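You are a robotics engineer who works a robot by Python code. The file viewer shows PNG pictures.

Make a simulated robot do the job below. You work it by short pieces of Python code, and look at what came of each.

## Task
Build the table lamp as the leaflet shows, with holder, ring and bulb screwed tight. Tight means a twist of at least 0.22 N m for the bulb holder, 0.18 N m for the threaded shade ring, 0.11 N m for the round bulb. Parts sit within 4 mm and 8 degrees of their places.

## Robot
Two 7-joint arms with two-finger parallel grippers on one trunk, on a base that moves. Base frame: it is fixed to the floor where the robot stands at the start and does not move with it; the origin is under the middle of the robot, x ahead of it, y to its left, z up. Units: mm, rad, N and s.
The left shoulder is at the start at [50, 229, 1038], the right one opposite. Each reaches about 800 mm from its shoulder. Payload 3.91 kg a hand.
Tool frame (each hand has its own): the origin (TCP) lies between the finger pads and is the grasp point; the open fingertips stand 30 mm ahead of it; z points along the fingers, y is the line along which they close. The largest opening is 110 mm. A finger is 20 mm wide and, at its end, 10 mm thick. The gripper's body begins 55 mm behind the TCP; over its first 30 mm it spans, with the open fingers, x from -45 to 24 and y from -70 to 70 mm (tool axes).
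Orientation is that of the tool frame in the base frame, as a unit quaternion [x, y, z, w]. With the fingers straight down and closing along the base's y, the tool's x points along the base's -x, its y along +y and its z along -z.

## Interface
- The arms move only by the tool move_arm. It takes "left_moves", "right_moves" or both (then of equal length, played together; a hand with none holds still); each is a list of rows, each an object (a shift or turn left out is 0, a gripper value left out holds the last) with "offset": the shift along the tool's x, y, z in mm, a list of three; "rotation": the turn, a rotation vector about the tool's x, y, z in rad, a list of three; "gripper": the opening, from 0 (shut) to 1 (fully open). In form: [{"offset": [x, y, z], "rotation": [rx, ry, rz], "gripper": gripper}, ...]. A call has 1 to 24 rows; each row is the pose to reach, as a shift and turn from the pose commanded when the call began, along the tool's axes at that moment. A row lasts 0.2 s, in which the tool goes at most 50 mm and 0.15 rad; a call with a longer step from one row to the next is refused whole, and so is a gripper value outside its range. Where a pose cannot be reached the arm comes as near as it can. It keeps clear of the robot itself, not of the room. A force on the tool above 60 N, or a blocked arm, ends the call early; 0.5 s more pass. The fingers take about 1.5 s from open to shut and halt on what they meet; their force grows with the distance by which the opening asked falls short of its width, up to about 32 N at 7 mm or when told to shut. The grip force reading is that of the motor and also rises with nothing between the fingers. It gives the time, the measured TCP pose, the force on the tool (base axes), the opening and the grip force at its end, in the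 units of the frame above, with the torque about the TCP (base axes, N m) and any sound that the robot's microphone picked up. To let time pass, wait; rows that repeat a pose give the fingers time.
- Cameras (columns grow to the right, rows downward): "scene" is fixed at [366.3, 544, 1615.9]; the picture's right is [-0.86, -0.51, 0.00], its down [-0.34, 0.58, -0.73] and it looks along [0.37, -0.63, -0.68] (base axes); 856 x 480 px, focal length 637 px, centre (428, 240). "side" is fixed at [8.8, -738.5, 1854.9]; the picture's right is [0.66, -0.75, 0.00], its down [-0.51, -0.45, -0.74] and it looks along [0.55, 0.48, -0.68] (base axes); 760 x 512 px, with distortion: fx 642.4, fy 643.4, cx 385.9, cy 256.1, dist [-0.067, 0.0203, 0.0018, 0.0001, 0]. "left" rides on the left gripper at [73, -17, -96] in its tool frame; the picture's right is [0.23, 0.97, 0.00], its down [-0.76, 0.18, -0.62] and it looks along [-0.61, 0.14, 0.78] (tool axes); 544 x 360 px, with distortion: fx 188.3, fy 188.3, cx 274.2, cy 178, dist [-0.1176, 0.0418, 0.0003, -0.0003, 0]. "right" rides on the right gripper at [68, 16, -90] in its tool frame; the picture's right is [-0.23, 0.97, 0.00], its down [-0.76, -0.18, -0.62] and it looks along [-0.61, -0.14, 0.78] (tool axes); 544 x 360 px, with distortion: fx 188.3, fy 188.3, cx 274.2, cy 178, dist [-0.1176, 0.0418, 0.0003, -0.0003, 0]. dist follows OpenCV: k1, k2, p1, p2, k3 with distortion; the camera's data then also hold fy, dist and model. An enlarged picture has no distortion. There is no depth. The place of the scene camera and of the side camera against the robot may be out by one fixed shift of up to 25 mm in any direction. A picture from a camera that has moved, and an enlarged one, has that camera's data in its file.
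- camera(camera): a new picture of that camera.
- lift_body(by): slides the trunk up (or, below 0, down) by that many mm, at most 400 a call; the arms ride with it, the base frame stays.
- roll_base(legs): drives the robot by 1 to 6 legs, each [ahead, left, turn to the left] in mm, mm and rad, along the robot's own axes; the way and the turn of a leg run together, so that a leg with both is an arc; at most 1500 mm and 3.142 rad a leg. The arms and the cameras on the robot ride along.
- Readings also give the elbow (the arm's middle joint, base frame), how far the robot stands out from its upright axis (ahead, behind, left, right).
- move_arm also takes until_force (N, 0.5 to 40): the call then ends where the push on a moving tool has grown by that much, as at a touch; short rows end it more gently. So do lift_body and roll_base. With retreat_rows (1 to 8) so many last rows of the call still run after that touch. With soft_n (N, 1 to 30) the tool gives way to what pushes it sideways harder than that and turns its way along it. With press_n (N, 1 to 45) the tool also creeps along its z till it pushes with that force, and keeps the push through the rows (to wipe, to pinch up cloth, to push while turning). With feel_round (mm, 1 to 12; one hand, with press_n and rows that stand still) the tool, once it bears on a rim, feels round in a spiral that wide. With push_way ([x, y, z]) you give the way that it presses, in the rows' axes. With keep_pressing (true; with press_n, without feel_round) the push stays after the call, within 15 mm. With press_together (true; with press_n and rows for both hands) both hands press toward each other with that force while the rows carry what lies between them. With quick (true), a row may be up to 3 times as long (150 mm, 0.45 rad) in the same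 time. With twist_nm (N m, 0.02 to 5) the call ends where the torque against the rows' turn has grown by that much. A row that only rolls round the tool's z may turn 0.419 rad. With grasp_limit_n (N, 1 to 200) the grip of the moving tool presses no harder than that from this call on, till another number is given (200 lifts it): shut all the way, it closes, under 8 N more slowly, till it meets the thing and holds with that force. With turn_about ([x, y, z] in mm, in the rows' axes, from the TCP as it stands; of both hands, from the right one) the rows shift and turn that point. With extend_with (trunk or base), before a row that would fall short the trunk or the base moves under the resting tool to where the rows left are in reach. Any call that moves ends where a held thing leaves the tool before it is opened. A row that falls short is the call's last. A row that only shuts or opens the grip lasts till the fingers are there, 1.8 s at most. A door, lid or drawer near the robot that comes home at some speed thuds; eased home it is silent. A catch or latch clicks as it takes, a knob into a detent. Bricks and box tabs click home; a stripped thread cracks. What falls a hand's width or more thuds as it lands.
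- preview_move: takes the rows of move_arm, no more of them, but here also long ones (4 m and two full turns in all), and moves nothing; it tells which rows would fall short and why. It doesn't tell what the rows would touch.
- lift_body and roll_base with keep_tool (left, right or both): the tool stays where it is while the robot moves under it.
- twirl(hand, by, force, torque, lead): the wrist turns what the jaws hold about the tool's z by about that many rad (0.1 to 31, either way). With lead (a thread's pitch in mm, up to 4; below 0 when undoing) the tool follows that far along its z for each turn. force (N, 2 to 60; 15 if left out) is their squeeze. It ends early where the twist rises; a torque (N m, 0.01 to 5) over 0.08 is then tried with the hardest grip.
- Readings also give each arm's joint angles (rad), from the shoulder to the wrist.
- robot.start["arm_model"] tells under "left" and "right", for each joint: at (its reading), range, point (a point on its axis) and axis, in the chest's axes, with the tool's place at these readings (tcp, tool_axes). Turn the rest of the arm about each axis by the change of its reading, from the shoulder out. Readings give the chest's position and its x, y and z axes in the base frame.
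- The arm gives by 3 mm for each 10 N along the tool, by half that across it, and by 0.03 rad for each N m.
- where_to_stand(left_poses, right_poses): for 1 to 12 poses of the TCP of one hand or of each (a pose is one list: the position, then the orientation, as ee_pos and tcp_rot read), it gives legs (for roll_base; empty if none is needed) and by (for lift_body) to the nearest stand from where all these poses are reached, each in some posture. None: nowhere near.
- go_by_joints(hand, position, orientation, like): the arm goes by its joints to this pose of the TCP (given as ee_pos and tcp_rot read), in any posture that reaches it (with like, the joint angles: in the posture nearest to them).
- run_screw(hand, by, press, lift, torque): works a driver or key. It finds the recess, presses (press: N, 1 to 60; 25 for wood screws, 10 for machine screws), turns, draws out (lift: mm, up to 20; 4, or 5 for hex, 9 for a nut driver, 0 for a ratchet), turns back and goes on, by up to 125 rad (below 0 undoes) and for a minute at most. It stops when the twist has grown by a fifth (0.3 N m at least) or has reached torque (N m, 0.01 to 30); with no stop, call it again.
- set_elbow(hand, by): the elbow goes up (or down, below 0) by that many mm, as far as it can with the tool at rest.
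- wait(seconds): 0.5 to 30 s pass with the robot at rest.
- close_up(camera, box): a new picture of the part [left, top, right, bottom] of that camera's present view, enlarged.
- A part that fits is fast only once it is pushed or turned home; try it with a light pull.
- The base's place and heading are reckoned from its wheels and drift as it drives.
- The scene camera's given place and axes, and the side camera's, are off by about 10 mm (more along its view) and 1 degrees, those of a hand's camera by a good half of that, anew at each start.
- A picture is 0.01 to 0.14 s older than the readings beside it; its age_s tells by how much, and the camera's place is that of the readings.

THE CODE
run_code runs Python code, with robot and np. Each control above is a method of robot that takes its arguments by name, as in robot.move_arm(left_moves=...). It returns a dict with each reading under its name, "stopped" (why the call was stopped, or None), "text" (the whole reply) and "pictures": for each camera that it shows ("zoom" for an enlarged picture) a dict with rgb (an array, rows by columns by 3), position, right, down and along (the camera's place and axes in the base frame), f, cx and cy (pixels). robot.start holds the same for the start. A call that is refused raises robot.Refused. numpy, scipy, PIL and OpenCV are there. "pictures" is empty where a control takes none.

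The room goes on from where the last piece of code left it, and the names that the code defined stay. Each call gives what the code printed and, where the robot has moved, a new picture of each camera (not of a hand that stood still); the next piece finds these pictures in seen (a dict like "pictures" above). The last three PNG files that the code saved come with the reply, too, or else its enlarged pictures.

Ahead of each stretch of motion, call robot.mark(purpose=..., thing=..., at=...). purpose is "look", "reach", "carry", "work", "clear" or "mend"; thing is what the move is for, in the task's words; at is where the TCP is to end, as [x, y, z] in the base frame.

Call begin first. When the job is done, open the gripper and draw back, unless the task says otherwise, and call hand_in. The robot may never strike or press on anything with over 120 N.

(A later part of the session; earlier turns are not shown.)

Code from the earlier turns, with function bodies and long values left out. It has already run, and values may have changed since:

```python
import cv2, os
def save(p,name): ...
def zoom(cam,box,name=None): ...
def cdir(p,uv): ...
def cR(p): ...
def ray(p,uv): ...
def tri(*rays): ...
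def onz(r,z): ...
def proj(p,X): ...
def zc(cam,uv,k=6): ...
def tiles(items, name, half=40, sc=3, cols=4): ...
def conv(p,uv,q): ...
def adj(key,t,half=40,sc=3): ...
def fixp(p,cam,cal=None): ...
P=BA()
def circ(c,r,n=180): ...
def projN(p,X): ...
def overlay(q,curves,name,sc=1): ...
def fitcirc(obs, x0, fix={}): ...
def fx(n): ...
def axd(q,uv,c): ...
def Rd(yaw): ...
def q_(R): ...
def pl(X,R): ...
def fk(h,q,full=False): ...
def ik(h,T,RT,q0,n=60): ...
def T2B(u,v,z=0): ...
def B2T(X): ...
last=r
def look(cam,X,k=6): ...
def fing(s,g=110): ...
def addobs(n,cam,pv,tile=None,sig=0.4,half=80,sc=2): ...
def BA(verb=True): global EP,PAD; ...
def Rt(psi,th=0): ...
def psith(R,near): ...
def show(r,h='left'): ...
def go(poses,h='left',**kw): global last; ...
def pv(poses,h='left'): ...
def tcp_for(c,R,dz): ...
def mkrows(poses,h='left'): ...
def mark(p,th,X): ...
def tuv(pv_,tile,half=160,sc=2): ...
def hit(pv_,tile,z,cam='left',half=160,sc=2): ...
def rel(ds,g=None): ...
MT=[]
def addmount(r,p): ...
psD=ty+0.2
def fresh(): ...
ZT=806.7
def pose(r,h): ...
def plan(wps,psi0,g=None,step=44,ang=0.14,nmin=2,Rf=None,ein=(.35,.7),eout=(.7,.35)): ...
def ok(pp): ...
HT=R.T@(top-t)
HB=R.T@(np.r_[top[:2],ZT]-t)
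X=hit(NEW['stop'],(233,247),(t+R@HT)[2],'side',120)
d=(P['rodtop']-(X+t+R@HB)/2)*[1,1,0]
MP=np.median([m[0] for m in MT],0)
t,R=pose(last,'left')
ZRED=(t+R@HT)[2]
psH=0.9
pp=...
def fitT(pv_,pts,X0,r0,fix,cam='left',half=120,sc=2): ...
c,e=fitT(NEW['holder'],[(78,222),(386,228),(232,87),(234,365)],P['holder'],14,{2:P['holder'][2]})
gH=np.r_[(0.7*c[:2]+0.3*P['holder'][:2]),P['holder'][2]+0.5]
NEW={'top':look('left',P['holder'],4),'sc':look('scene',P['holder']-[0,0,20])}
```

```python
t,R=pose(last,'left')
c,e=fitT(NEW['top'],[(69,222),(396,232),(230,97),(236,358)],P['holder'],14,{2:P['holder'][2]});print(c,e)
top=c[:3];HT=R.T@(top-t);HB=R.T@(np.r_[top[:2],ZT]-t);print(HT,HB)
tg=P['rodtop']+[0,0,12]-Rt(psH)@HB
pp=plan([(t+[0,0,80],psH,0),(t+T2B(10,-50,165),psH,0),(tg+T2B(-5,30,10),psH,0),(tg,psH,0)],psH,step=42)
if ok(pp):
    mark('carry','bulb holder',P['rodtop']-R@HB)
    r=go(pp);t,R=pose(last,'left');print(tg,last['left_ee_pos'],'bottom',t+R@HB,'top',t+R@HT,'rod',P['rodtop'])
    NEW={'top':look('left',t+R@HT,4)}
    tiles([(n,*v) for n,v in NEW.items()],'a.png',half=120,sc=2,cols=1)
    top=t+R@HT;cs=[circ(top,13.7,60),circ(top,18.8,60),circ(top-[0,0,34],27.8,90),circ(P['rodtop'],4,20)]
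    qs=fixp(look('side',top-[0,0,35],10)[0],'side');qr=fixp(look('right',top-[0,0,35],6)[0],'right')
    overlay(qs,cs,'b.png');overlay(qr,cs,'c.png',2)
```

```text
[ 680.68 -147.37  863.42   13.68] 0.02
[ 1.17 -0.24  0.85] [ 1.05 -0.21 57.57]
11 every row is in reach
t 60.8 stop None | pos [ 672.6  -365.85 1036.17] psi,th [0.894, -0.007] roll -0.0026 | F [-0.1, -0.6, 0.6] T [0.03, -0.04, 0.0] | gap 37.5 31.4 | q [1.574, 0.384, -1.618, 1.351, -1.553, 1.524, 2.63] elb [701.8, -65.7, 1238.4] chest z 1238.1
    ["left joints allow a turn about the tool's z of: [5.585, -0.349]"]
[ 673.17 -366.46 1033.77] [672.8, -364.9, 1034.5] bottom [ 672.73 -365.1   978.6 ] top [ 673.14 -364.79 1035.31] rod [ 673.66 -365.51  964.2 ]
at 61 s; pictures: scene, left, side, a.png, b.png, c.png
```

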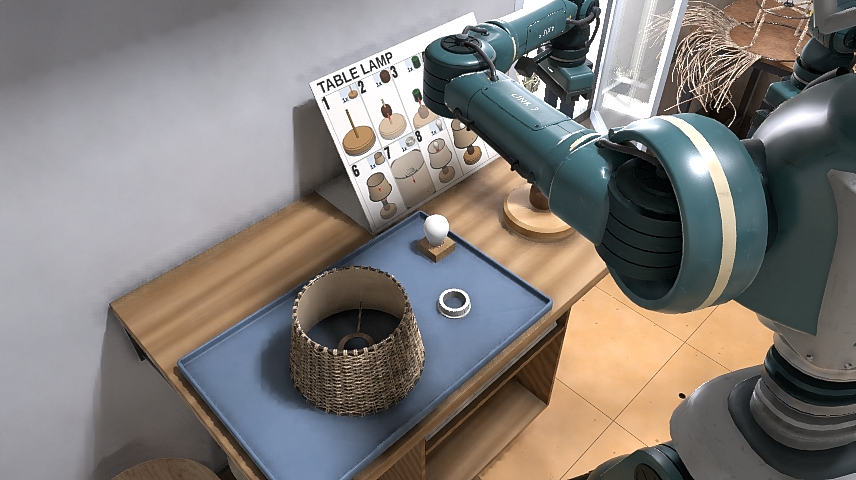

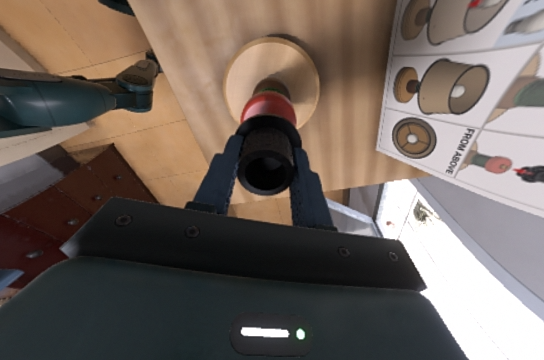

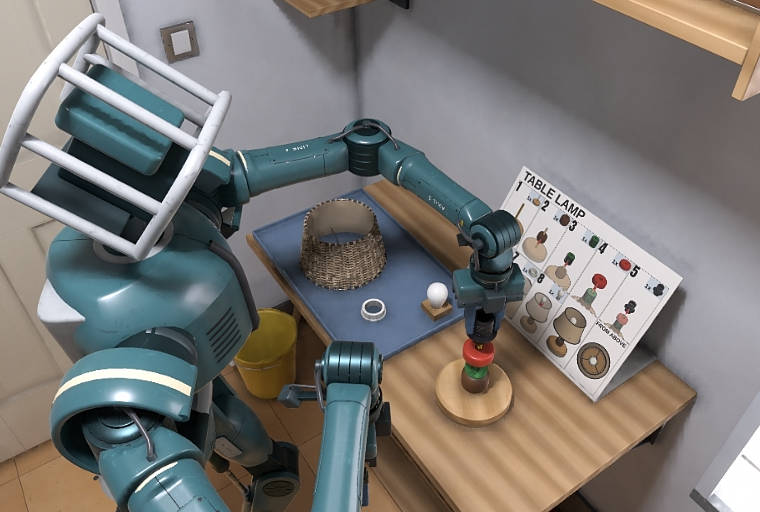

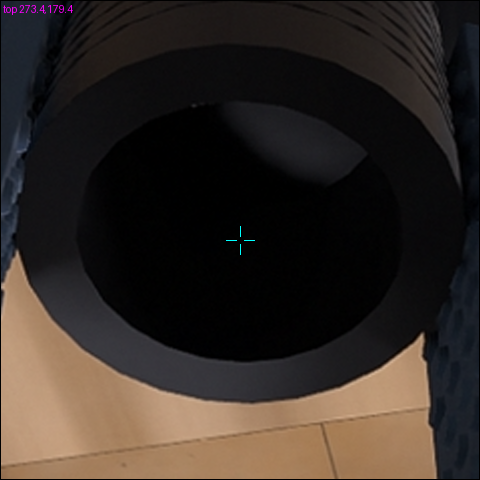

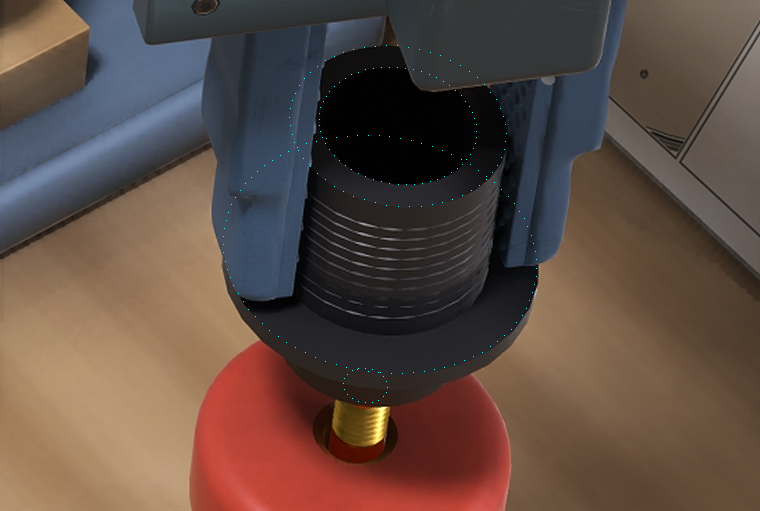

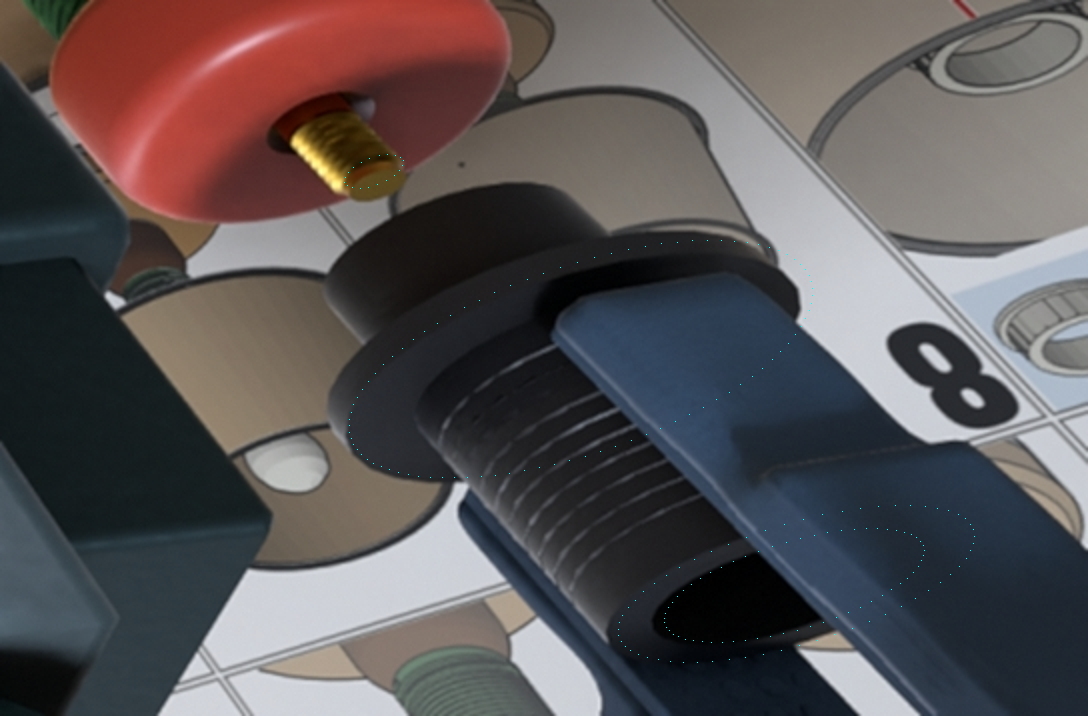

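```python
t,R=pose(last,'left');Rv=Rt(psH,-0.002)
base=P['rodtop']-Rv@HB+[0,0.2,0]
r=go([(base+[0,0,z],Rv,None) for z in (8,4,1,-1,-3,-5,-7,-9,-11,-13)],until_force=3)
t,R=pose(last,'left');print('bottom',t+R@HB,last['left_ee_pos'])
def views(zt=None):
    t,R=pose(last,'left');top=t+R@HT;cs=[circ(top,18.8,60),circ(top-[0,0,34],27.8,90),circ([*P['rodbase'][:2],827.7],75.2,120)]
    qs=fixp(look('side',P['rodtop']-[0,0,55],3.6)[0],'side');qr=fixp(look('right',P['rodtop'],6)[0],'right')
    overlay(qs,cs,'b.png');overlay(qr,cs,'c.png',2)
views()
```

```text
t 63.0 stop stopped in row 8 (left hand): the force on the tool changed by as much as was asked; the commanded pose now lies on the row's line, as far along as the tool got | pos [ 672.12 -366.87 1014.33] psi,th [0.903, -0.0] roll -0.0007 | F [-1.2, -1.9, 0.2] T [-0.02, 0.06, -0.02] | gap 37.5 31.8 | q [1.541, 0.375, -1.635, 1.34, -1.58, 1.492, 2.639] elb [704.1, -67.1, 1226.9] chest z 1238.1
    ["left joints allow a turn about the tool's z of: [5.585, -0.349]", "stopped in row 8 (left hand): the force on the tool changed by as much as was asked; the commanded pose now lies on the row's line, as far along as the tool got"]
bottom [ 672.56 -365.9   956.76] [672.2, -365.7, 1013.8]
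at 63 s; pictures: scene, left, side, b.png, c.png
```

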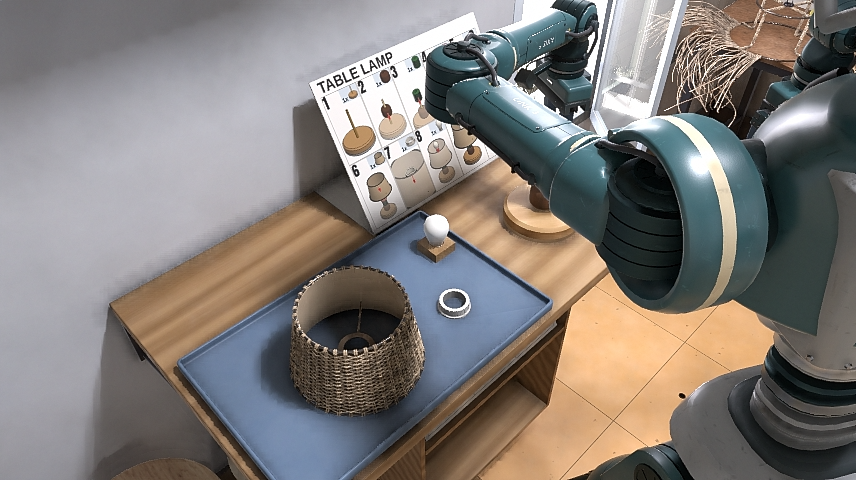

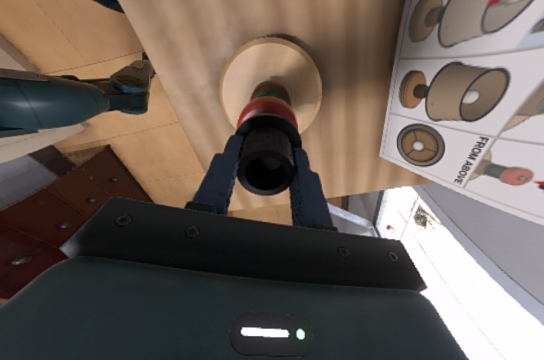

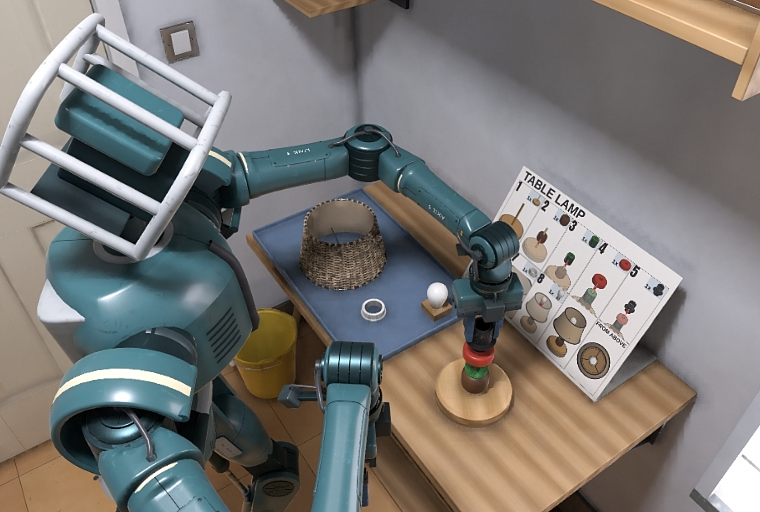

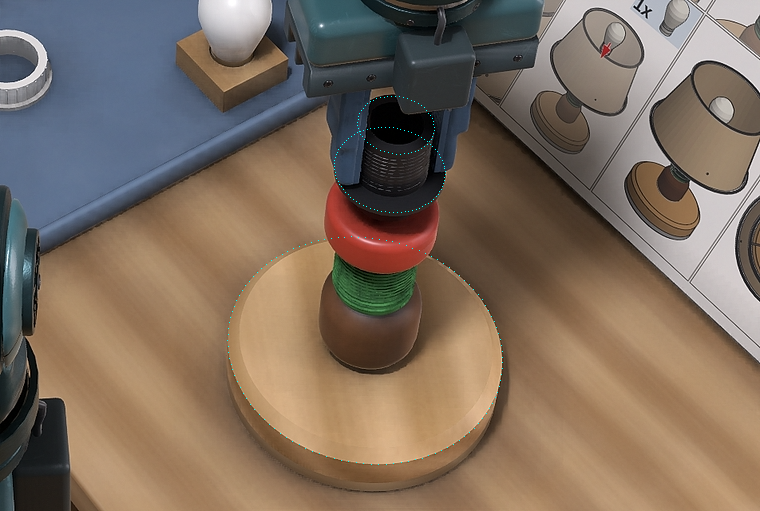

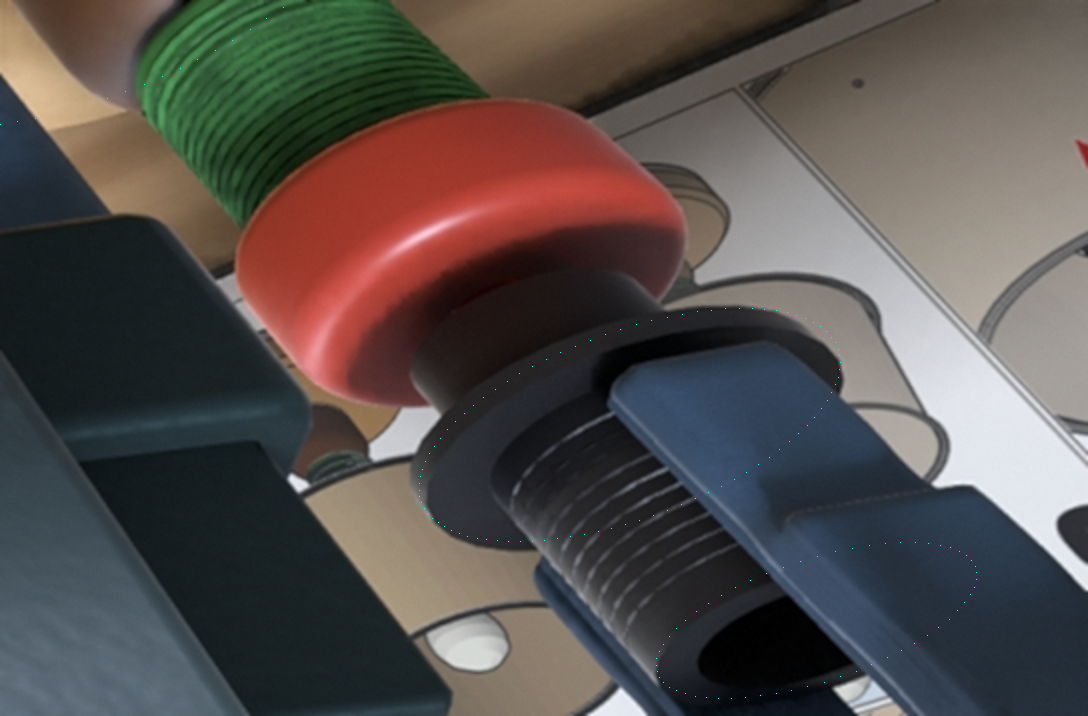

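```python
def basetex():
    q=fixp(look('side',P['rodbase'],5)[0],'side')
    a=np.radians(np.arange(0,360,0.5));rr=np.arange(44,67,1.)
    X=np.array([[P['rodbase'][0]+r_*np.cos(b),P['rodbase'][1]+r_*np.sin(b),P['rodbase'][2]] for r_ in rr for b in a]);uv=projN(q,X).astype(np.float32).reshape(len(rr),len(a),2)
    return cv2.remap(q['rgb'].astype(np.float32).mean(2),uv[...,0],uv[...,1],cv2.INTER_LINEAR)
BT0=basetex()
def baseturn():
    from scipy.ndimage import gaussian_filter1d as gf
    b=basetex();hp=lambda x:x-gf(x,20,axis=1,mode='wrap');A=hp(BT0);B_=hp(b);sl=slice(2*140,2*300)
    cs=[np.corrcoef(A[:,sl].ravel(),np.roll(B_,-k,1)[:,sl].ravel())[0,1] for k in range(-120,121)];k=int(np.argmax(cs));print('base turned deg',(k-120)/2,round(cs[k],2))
def roll(total,step=0.33,about=None,dz=0,**kw):
    global last
    n=int(np.ceil(abs(total)/step));rows=[dict(rotation=[0,0,float(total*(i+1)/n)],offset=[0,0,float(dz*(i+1)/n)]) for i in range(n)]
    if about is not None: kw['turn_about']=[float(v) for v in about]
    last=robot.move_arm(left_moves=rows,**kw);show(last);print(last['left_ee_pos']);return last
mark('work','bulb holder',t-[0,0,5])
try: r=roll(5.3,about=[0.9,-0.2,0],press_n=4,twist_nm=0.15)
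except robot.Refused as e: print('refused',e)
t,R=pose(last,'left');print('bottom',t+R@HB);baseturn();views()
```

```text
t 66.9 stop None | pos [ 674.17 -366.48 1012.93] psi,th [1.884, 0.001] roll -0.0008 | F [-4.5, 0.7, 2.5] T [0.0, 0.04, 0.04] | gap 37.5 32.4 | q [1.527, 0.375, -1.62, 1.333, -1.592, 1.499, -2.672] elb [704.1, -66.6, 1226.2] chest z 1237.9
    ["left joints allow a turn about the tool's z of: [0.175, -5.585]"]
[672.9, -365.7, 1012.2]
bottom [ 673.58 -365.51  955.37]
base turned deg 0.0 0.98
at 67 s; pictures: scene, left, side, b.png, c.png
```

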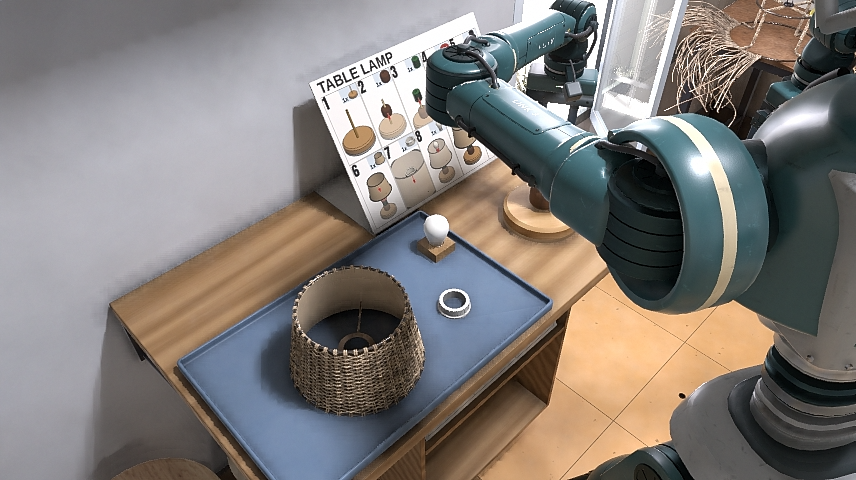

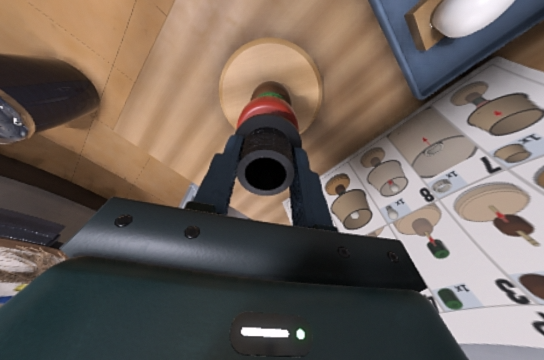

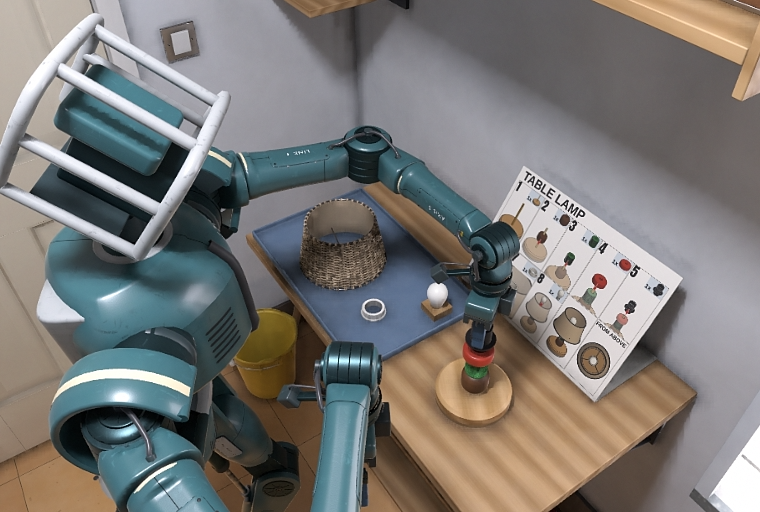

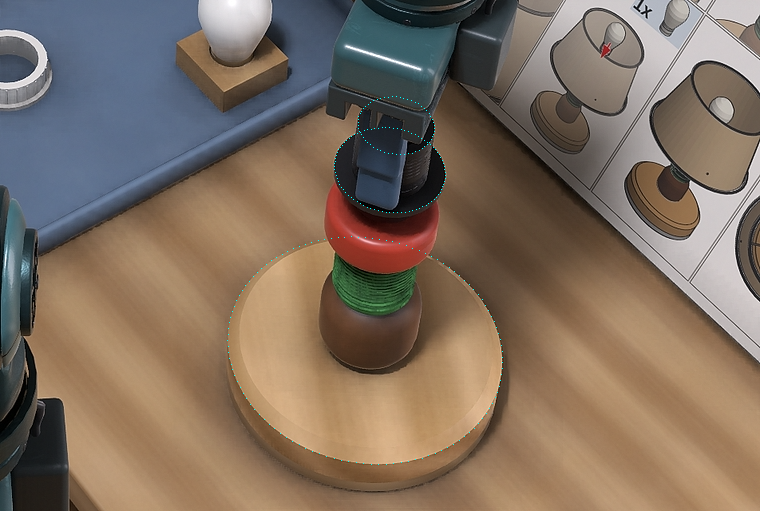

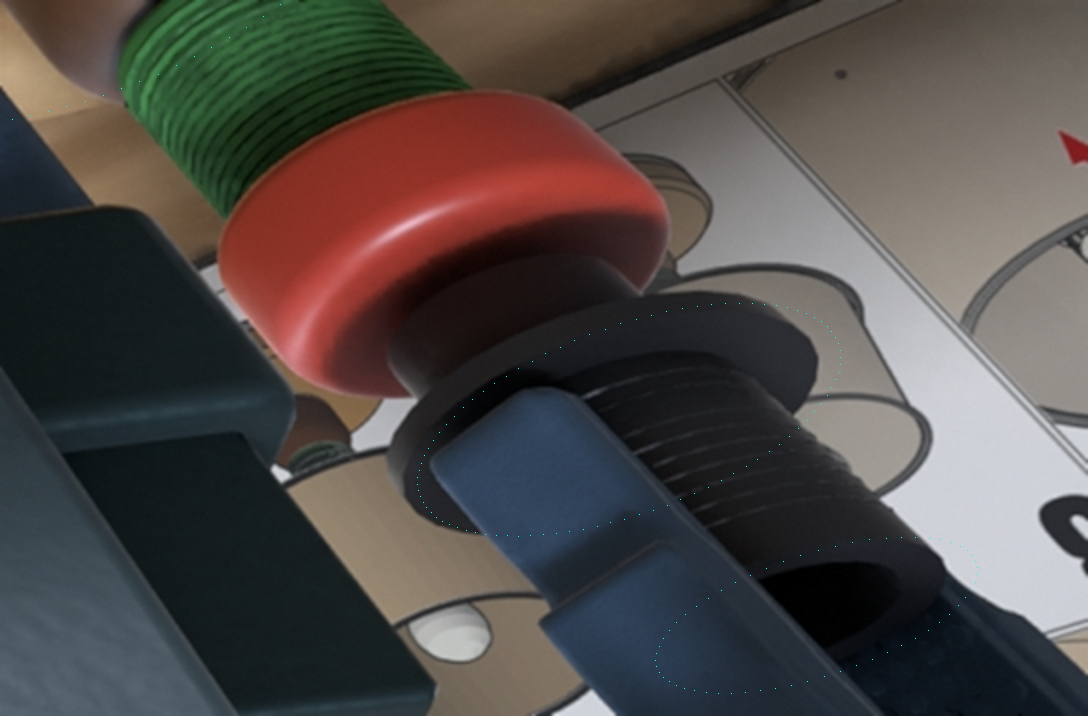

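```python
def back(total,gap,shift=(0,0,0),lim=9):
    # open, roll back (taking the small centring shift on the way), shut
    global last
    t,R=pose(last,'left');o=[float(v) for v in R.T@np.array(shift,float)];n=int(np.ceil(total/0.41))
    rows=[dict(gripper=gap/110),dict(offset=o,rotation=[0,0,-0.12])]+[dict(offset=o,rotation=[0,0,float(-0.12-(total-.12)*(i+1)/n)]) for i in range(n)]
    rows.append(dict(rows[-1],gripper=0.))
    last=robot.move_arm(left_moves=rows,grasp_limit_n=lim);show(last)
back(5.35,48,(-1.2,0.7,0.5))
try: r=roll(5.35,dz=1.28,twist_nm=0.13)
except robot.Refused as e:
    print('refused',e);r=roll(5.35,press_n=2,twist_nm=0.13)
def hz():
    q=fixp(look('side',P['rodtop']+[0,0,10],10)[0],'side');overlay(q,[circ([*P['rodtop'][:2],ZRED+22.7],27.8,90),circ([*P['rodtop'][:2],ZRED+56.7],18.8,60)],'b.png')
baseturn();hz()
```

```text
t 72.2 stop None | pos [ 672.56 -366.04 1012.67] psi,th [0.956, -0.0] roll 0.0005 | F [-0.8, 1.2, -0.9] T [-0.01, 0.0, 0.02] | gap 37.6 9.6 | q [1.47, 0.379, -1.538, 1.342, -1.662, 1.546, 2.686] elb [701.3, -65.7, 1210.6] chest z 1240.2
    ["left joints allow a turn about the tool's z of: [5.585, -0.349]"]
t 76.0 stop None | pos [ 674.62 -365.19 1010.73] psi,th [1.887, -0.001] roll 0.0008 | F [-1.3, -0.6, -0.7] T [0.0, -0.01, 0.01] | gap 37.6 10.1 | q [1.506, 0.379, -1.597, 1.342, -1.618, 1.508, -2.662] elb [701.6, -65.0, 1217.3] chest z 1240.2
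    ["left joints allow a turn about the tool's z of: [0.349, -5.585]"]
[672.5, -363.7, 1011.4]
base turned deg 0.0 0.98
at 76 s; pictures: scene, side, b.png
```

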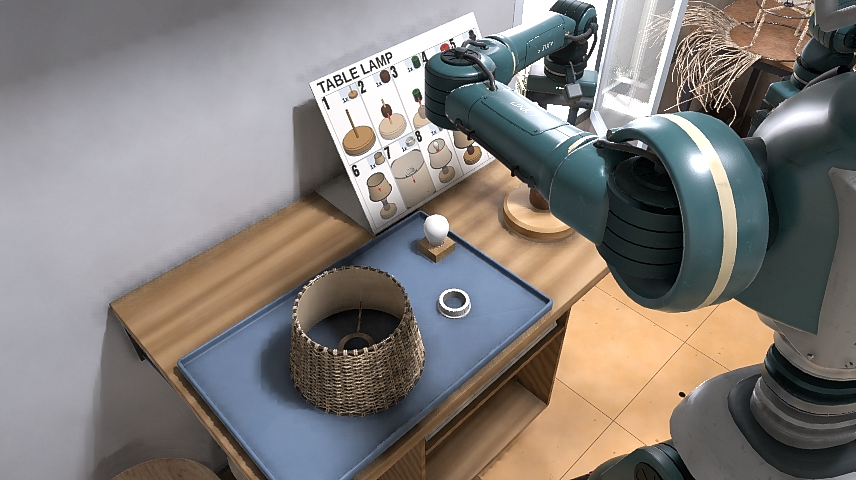

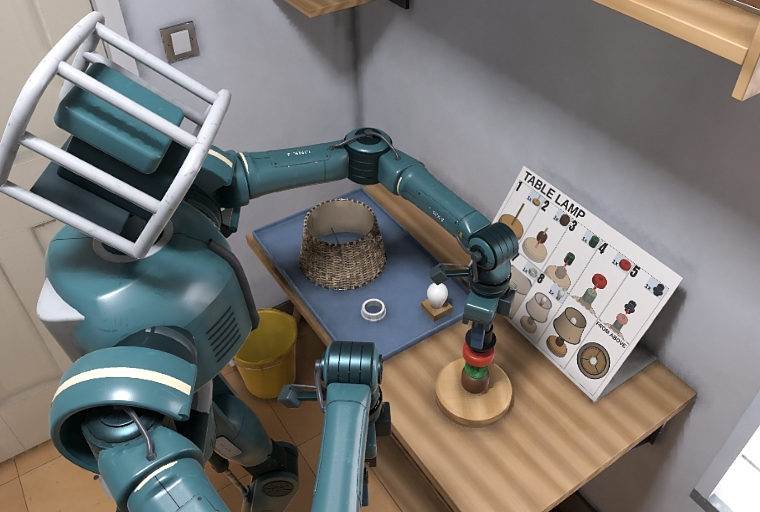

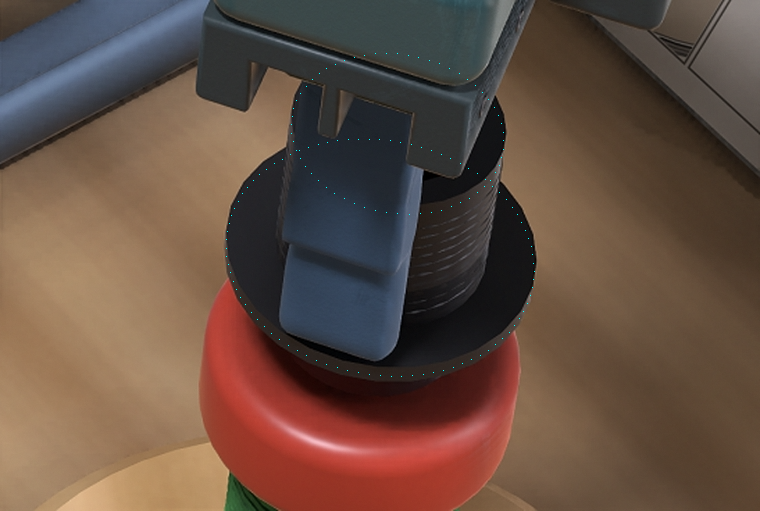

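```python
back(5.35,48,(-0.15,0.05,0))
r=roll(5.35,dz=1.28,twist_nm=0.12)
if not r['stopped']:
    back(5.35,48)
    r=roll(5.35,step=0.23,dz=1.28,twist_nm=0.12)
baseturn();hz()
```

```text
t 81.4 stop None | pos [ 673.36 -365.96 1010.34] psi,th [0.952, -0.001] roll 0.0 | F [-0.4, 0.3, -0.1] T [-0.03, -0.02, 0.0] | gap 37.5 8.1 | q [1.499, 0.382, -1.569, 1.347, -1.63, 1.529, 2.686] elb [704.7, -66.4, 1213.2] chest z 1235.2
    ["left joints allow a turn about the tool's z of: [5.585, -0.349]"]
t 85.3 stop None | pos [ 674.41 -365.11 1009.43] psi,th [1.876, 0.001] roll -0.0016 | F [-2.9, 1.1, -0.4] T [0.0, 0.09, 0.05] | gap 37.5 8.5 | q [1.515, 0.377, -1.613, 1.34, -1.607, 1.499, -2.672] elb [702.6, -66.5, 1222.1] chest z 1239.4
    ["left joints allow a turn about the tool's z of: [0.349, -5.585]"]
[672.5, -365.3, 1008.0]
t 91.3 stop None | pos [ 673.7  -365.38 1011.27] psi,th [0.952, -0.002] roll -0.0007 | F [-0.2, -0.7, 2.2] T [0.03, 0.07, -0.05] | gap 37.5 9.0 | q [1.454, 0.379, -1.513, 1.342, -1.679, 1.559, 2.681] elb [700.9, -63.3, 1204.1] chest z 1239.6
    ["left joints allow a turn about the tool's z of: [5.585, -0.349]"]
t 96.5 stop None | pos [ 674.52 -364.65 1009.05] psi,th [1.884, -0.004] roll -0.0005 | F [-2.0, -1.7, 2.3] T [-0.03, 0.02, 0.05] | gap 37.5 9.5 | q [1.503, 0.38, -1.593, 1.344, -1.621, 1.508, -2.665] elb [705.0, -66.7, 1219.1] chest z 1239.6
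    ["left joints allow a turn about the tool's z of: [0.349, -5.585]"]
[674.2, -362.9, 1008.8]
base turned deg 0.0 0.98
at 97 s; pictures: scene, side, b.png
```

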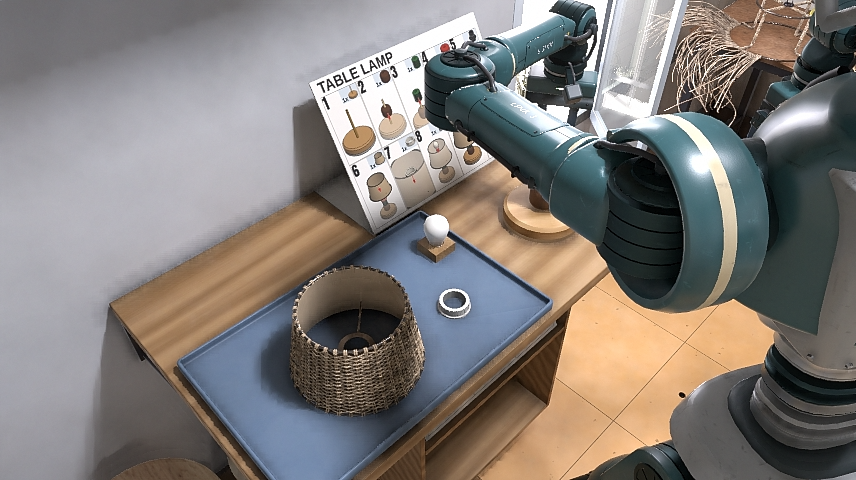

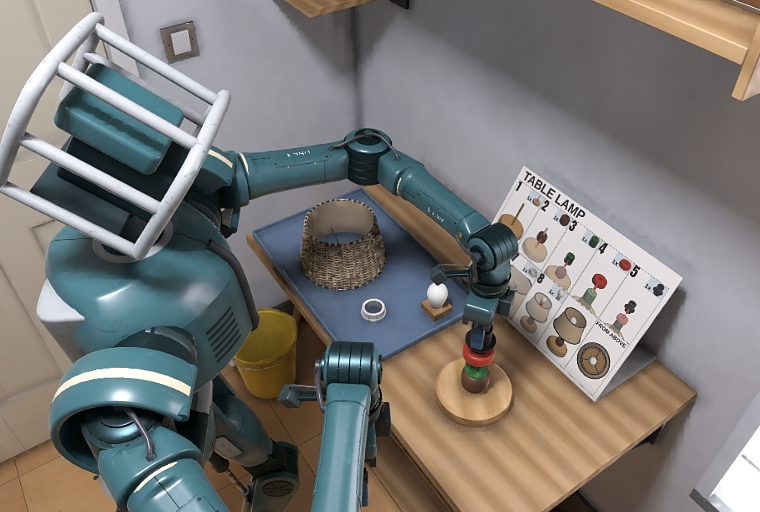

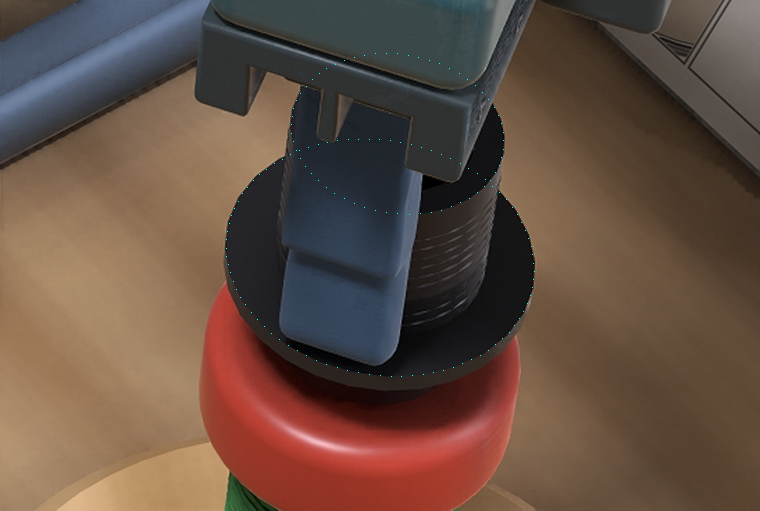

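```python
back(3.4,48,(-0.25,0.0,0),lim=200)
r=roll(2.4,step=0.1,dz=0.4,twist_nm=0.28)
baseturn();hz()
```

```text
t 100.1 stop None | pos [ 672.8  -365.21 1009.59] psi,th [-0.994, -0.005] roll -0.0021 | F [0.5, 0.2, -0.5] T [-0.01, 0.01, -0.01] | gap 36.9 31.6 | q [1.494, 0.374, -1.576, 1.335, -1.63, 1.527, 0.737] elb [698.1, -68.4, 1214.2] chest z 1236.1
    ["left joints allow a turn about the tool's z of: [3.665, -2.269]"]
t 105.3 stop None | pos [ 674.22 -363.21 1008.13] psi,th [2.885, -0.004] roll -0.0015 | F [-0.9, 1.4, 0.4] T [-0.27, -0.12, 0.05] | gap 36.9 31.5 | q [1.506, 0.379, -1.597, 1.346, -1.621, 1.506, -1.662] elb [701.3, -65.5, 1219.9] chest z 1236.0
    ["left joints allow a turn about the tool's z of: [1.222, -4.712]"]
[673.4, -364.8, 1007.3]
base turned deg 0.0 0.99
at 105 s; pictures: scene, left, side, b.png
```

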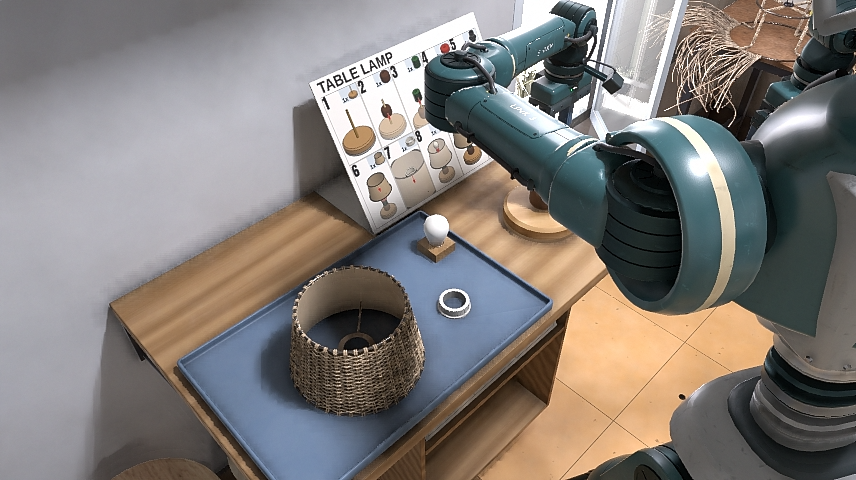

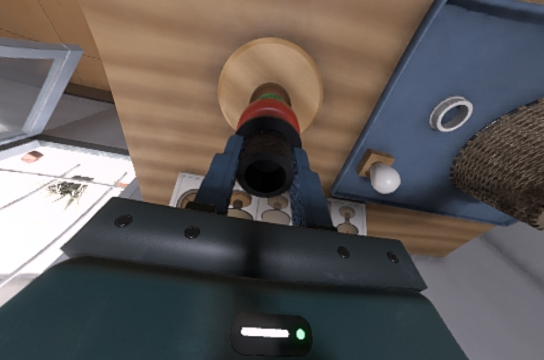

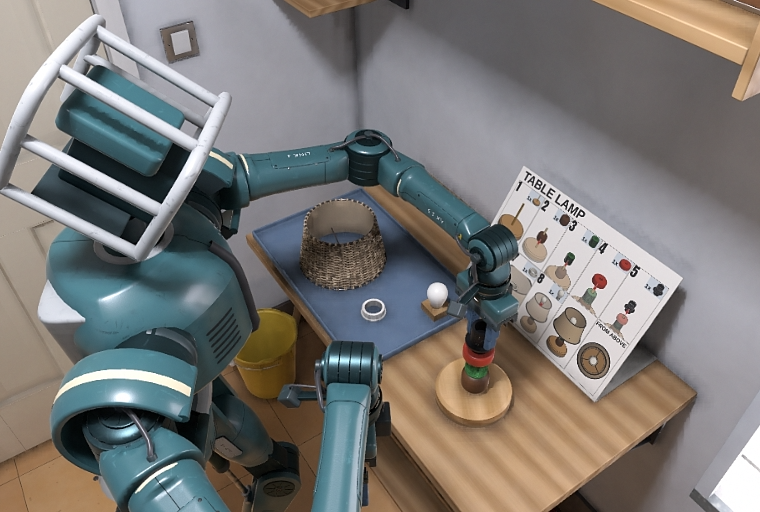

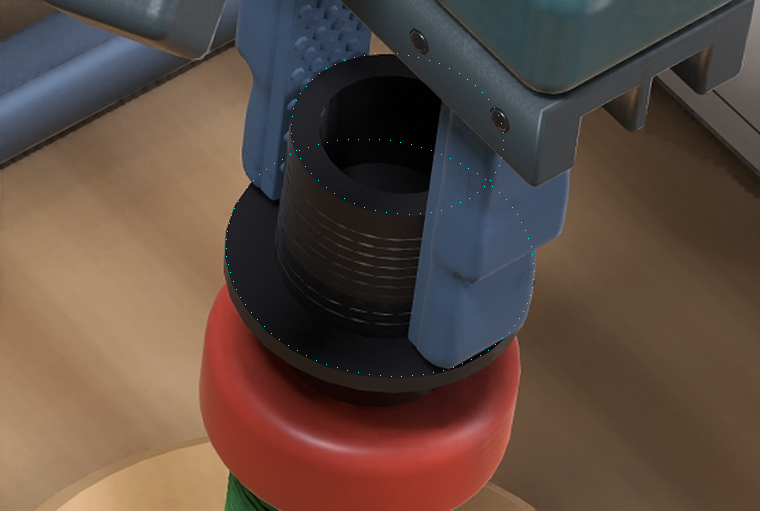

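```python
r=roll(1.15,step=0.1,dz=0.27,twist_nm=0.26)
baseturn();hz()
save(look('right',P['rodtop']-[0,0,8],8)[0],'c.png')
```

```text
t 108.5 stop None | pos [ 673.79 -364.01 1006.28] psi,th [1.744, -0.002] roll -0.0012 | F [0.3, 0.6, 0.1] T [-0.05, 0.01, 0.05] | gap 36.9 32.2 | q [1.508, 0.38, -1.602, 1.344, -1.614, 1.503, -2.808] elb [701.3, -65.5, 1219.9] chest z 1236.0
    ["left joints allow a turn about the tool's z of: [0.175, -5.76]"]
[673.5, -364.7, 1007.0]
base turned deg 0.0 0.98
at 109 s; pictures: scene, left, side, b.png, c.png
```

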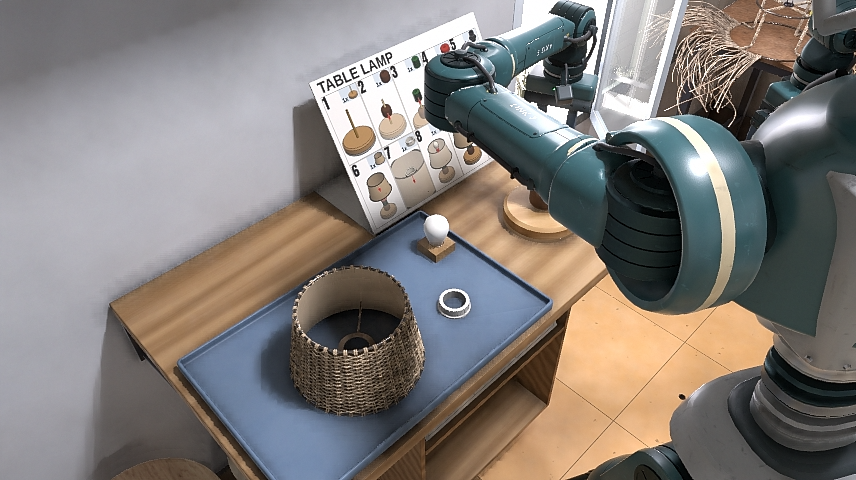

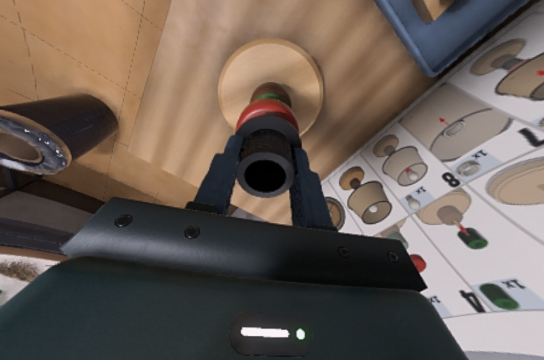

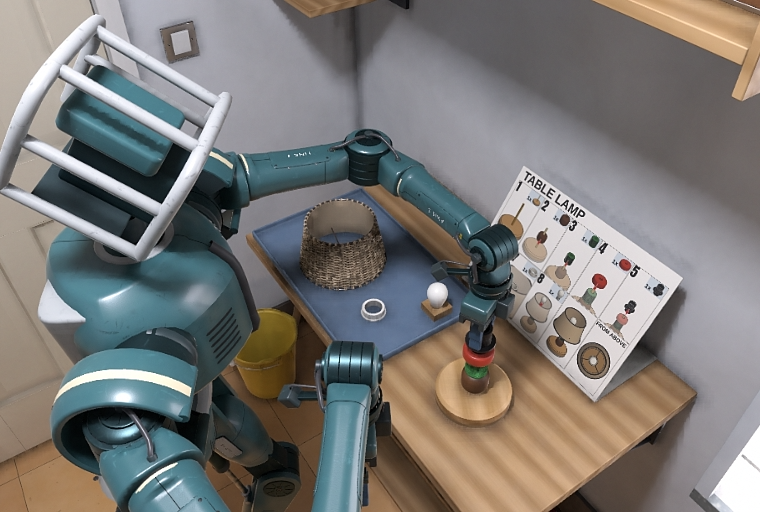

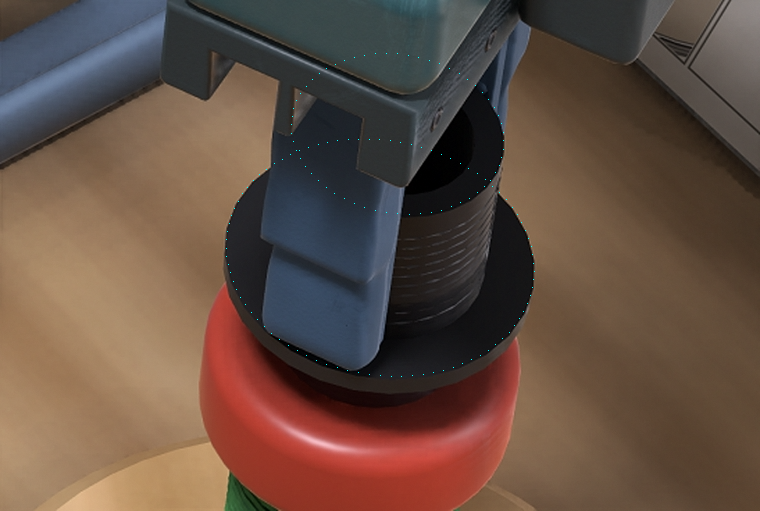

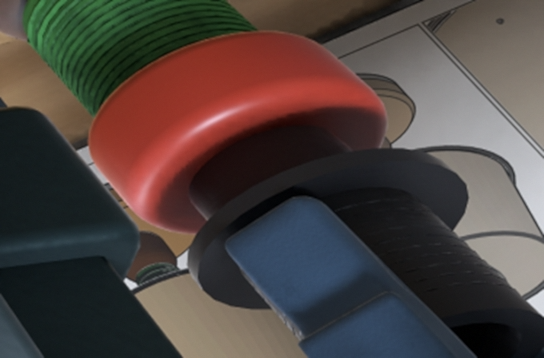

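```python
back(4.5,48)
r=roll(2.86,step=0.12,dz=0.5,twist_nm=0.28)
baseturn();hz()
```

```text
t 113.4 stop None | pos [ 672.79 -364.4  1008.97] psi,th [-0.045, -0.003] roll 0.0032 | F [-0.3, -0.7, 2.6] T [0.13, 0.01, 0.0] | gap 37.4 5.9 | q [1.482, 0.38, -1.555, 1.34, -1.646, 1.532, 1.684] elb [703.1, -65.3, 1213.2] chest z 1236.0
    ["left joints allow a turn about the tool's z of: [4.538, -1.222]"]
t 119.6 stop stopped in row 17 (left hand): the torque grew by the amount asked; the commanded pose is now the measured one | pos [ 672.63 -364.49 1007.24] psi,th [-1.889, -0.006] roll 0.0002 | F [0.0, 0.3, -0.6] T [-0.04, -0.01, -0.18] | gap 37.4 10.4 | q [1.494, 0.375, -1.578, 1.339, -1.632, 1.524, -0.159] elb [706.4, -64.5, 1210.5] chest z 1236.0
    ["left joints allow a turn about the tool's z of: [2.793, -3.142]", 'stopped in row 17 (left hand): the torque grew by the amount asked; the commanded pose is now the measured one']
[674.3, -365.8, 1007.4]
base turned deg 0.0 0.99
at 120 s; pictures: scene, left, side, b.png
```

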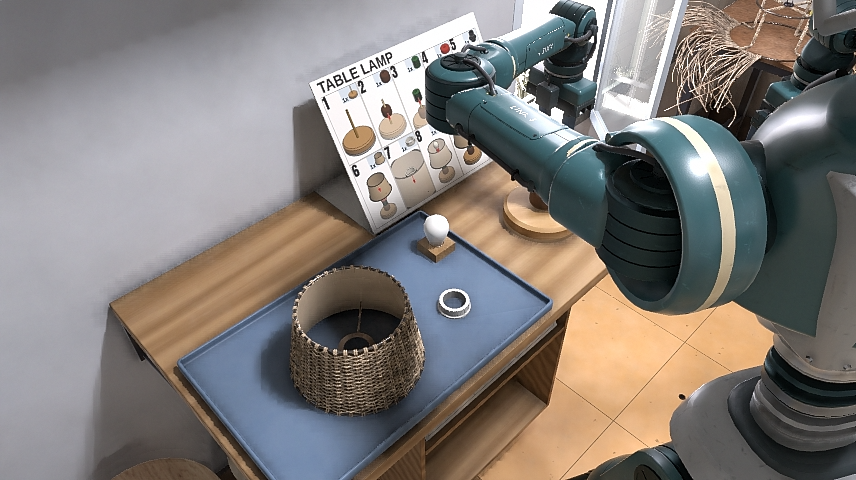

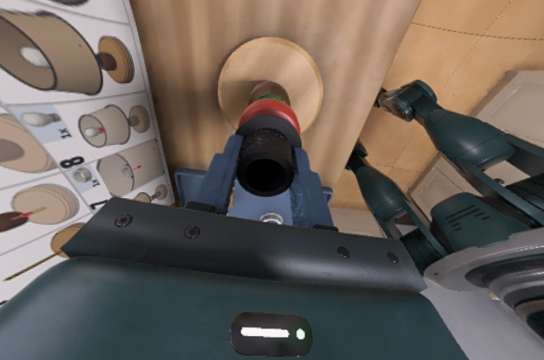

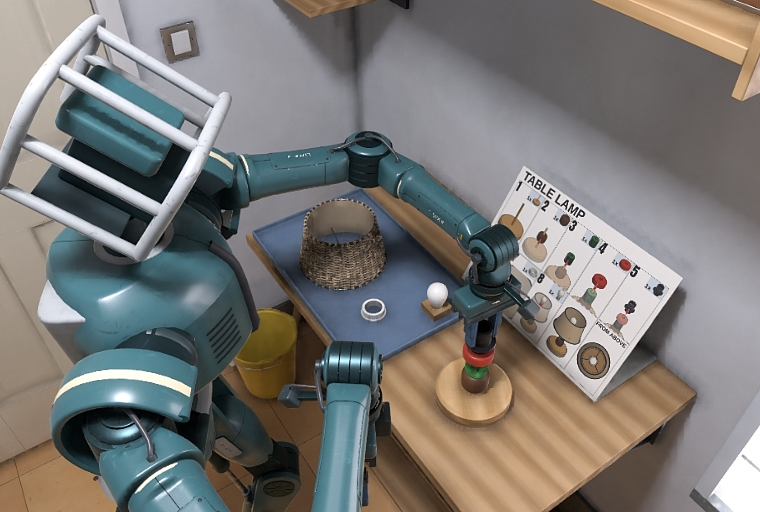

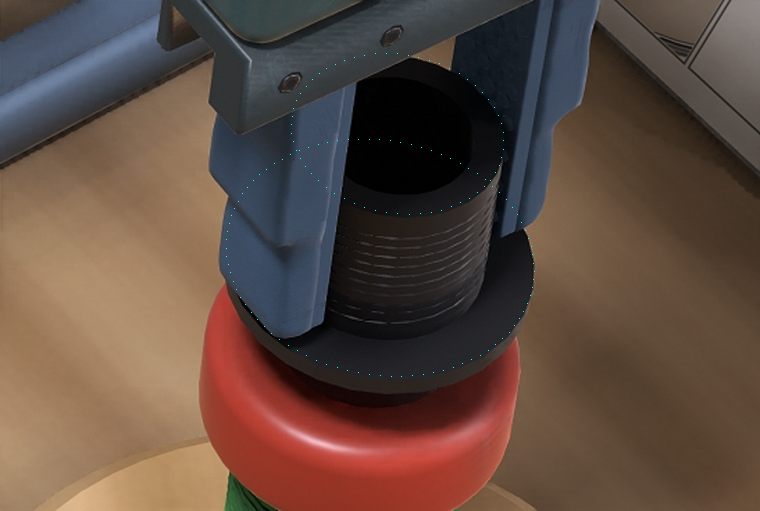

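```python
last=robot.move_arm(left_moves=[dict(gripper=0.,rotation=[0,0,0.01]),dict(rotation=[0,0,0.02]),dict(rotation=[0,0,0.03])],grasp_limit_n=200);show(last)
baseturn()
```

```text
t 120.7 stop None | pos [ 673.35 -365.41 1006.72] psi,th [-1.898, -0.004] roll -0.0012 | F [-0.3, 0.7, 0.2] T [-0.03, 0.04, 0.27] | gap 37.2 30.2 | q [1.494, 0.375, -1.578, 1.339, -1.632, 1.525, -0.164] elb [706.4, -64.5, 1210.5] chest z 1236.0
    ["left joints allow a turn about the tool's z of: [2.793, -3.142]"]
base turned deg 0.0 0.99
at 121 s; pictures: scene, side, 314_zoom.png
```

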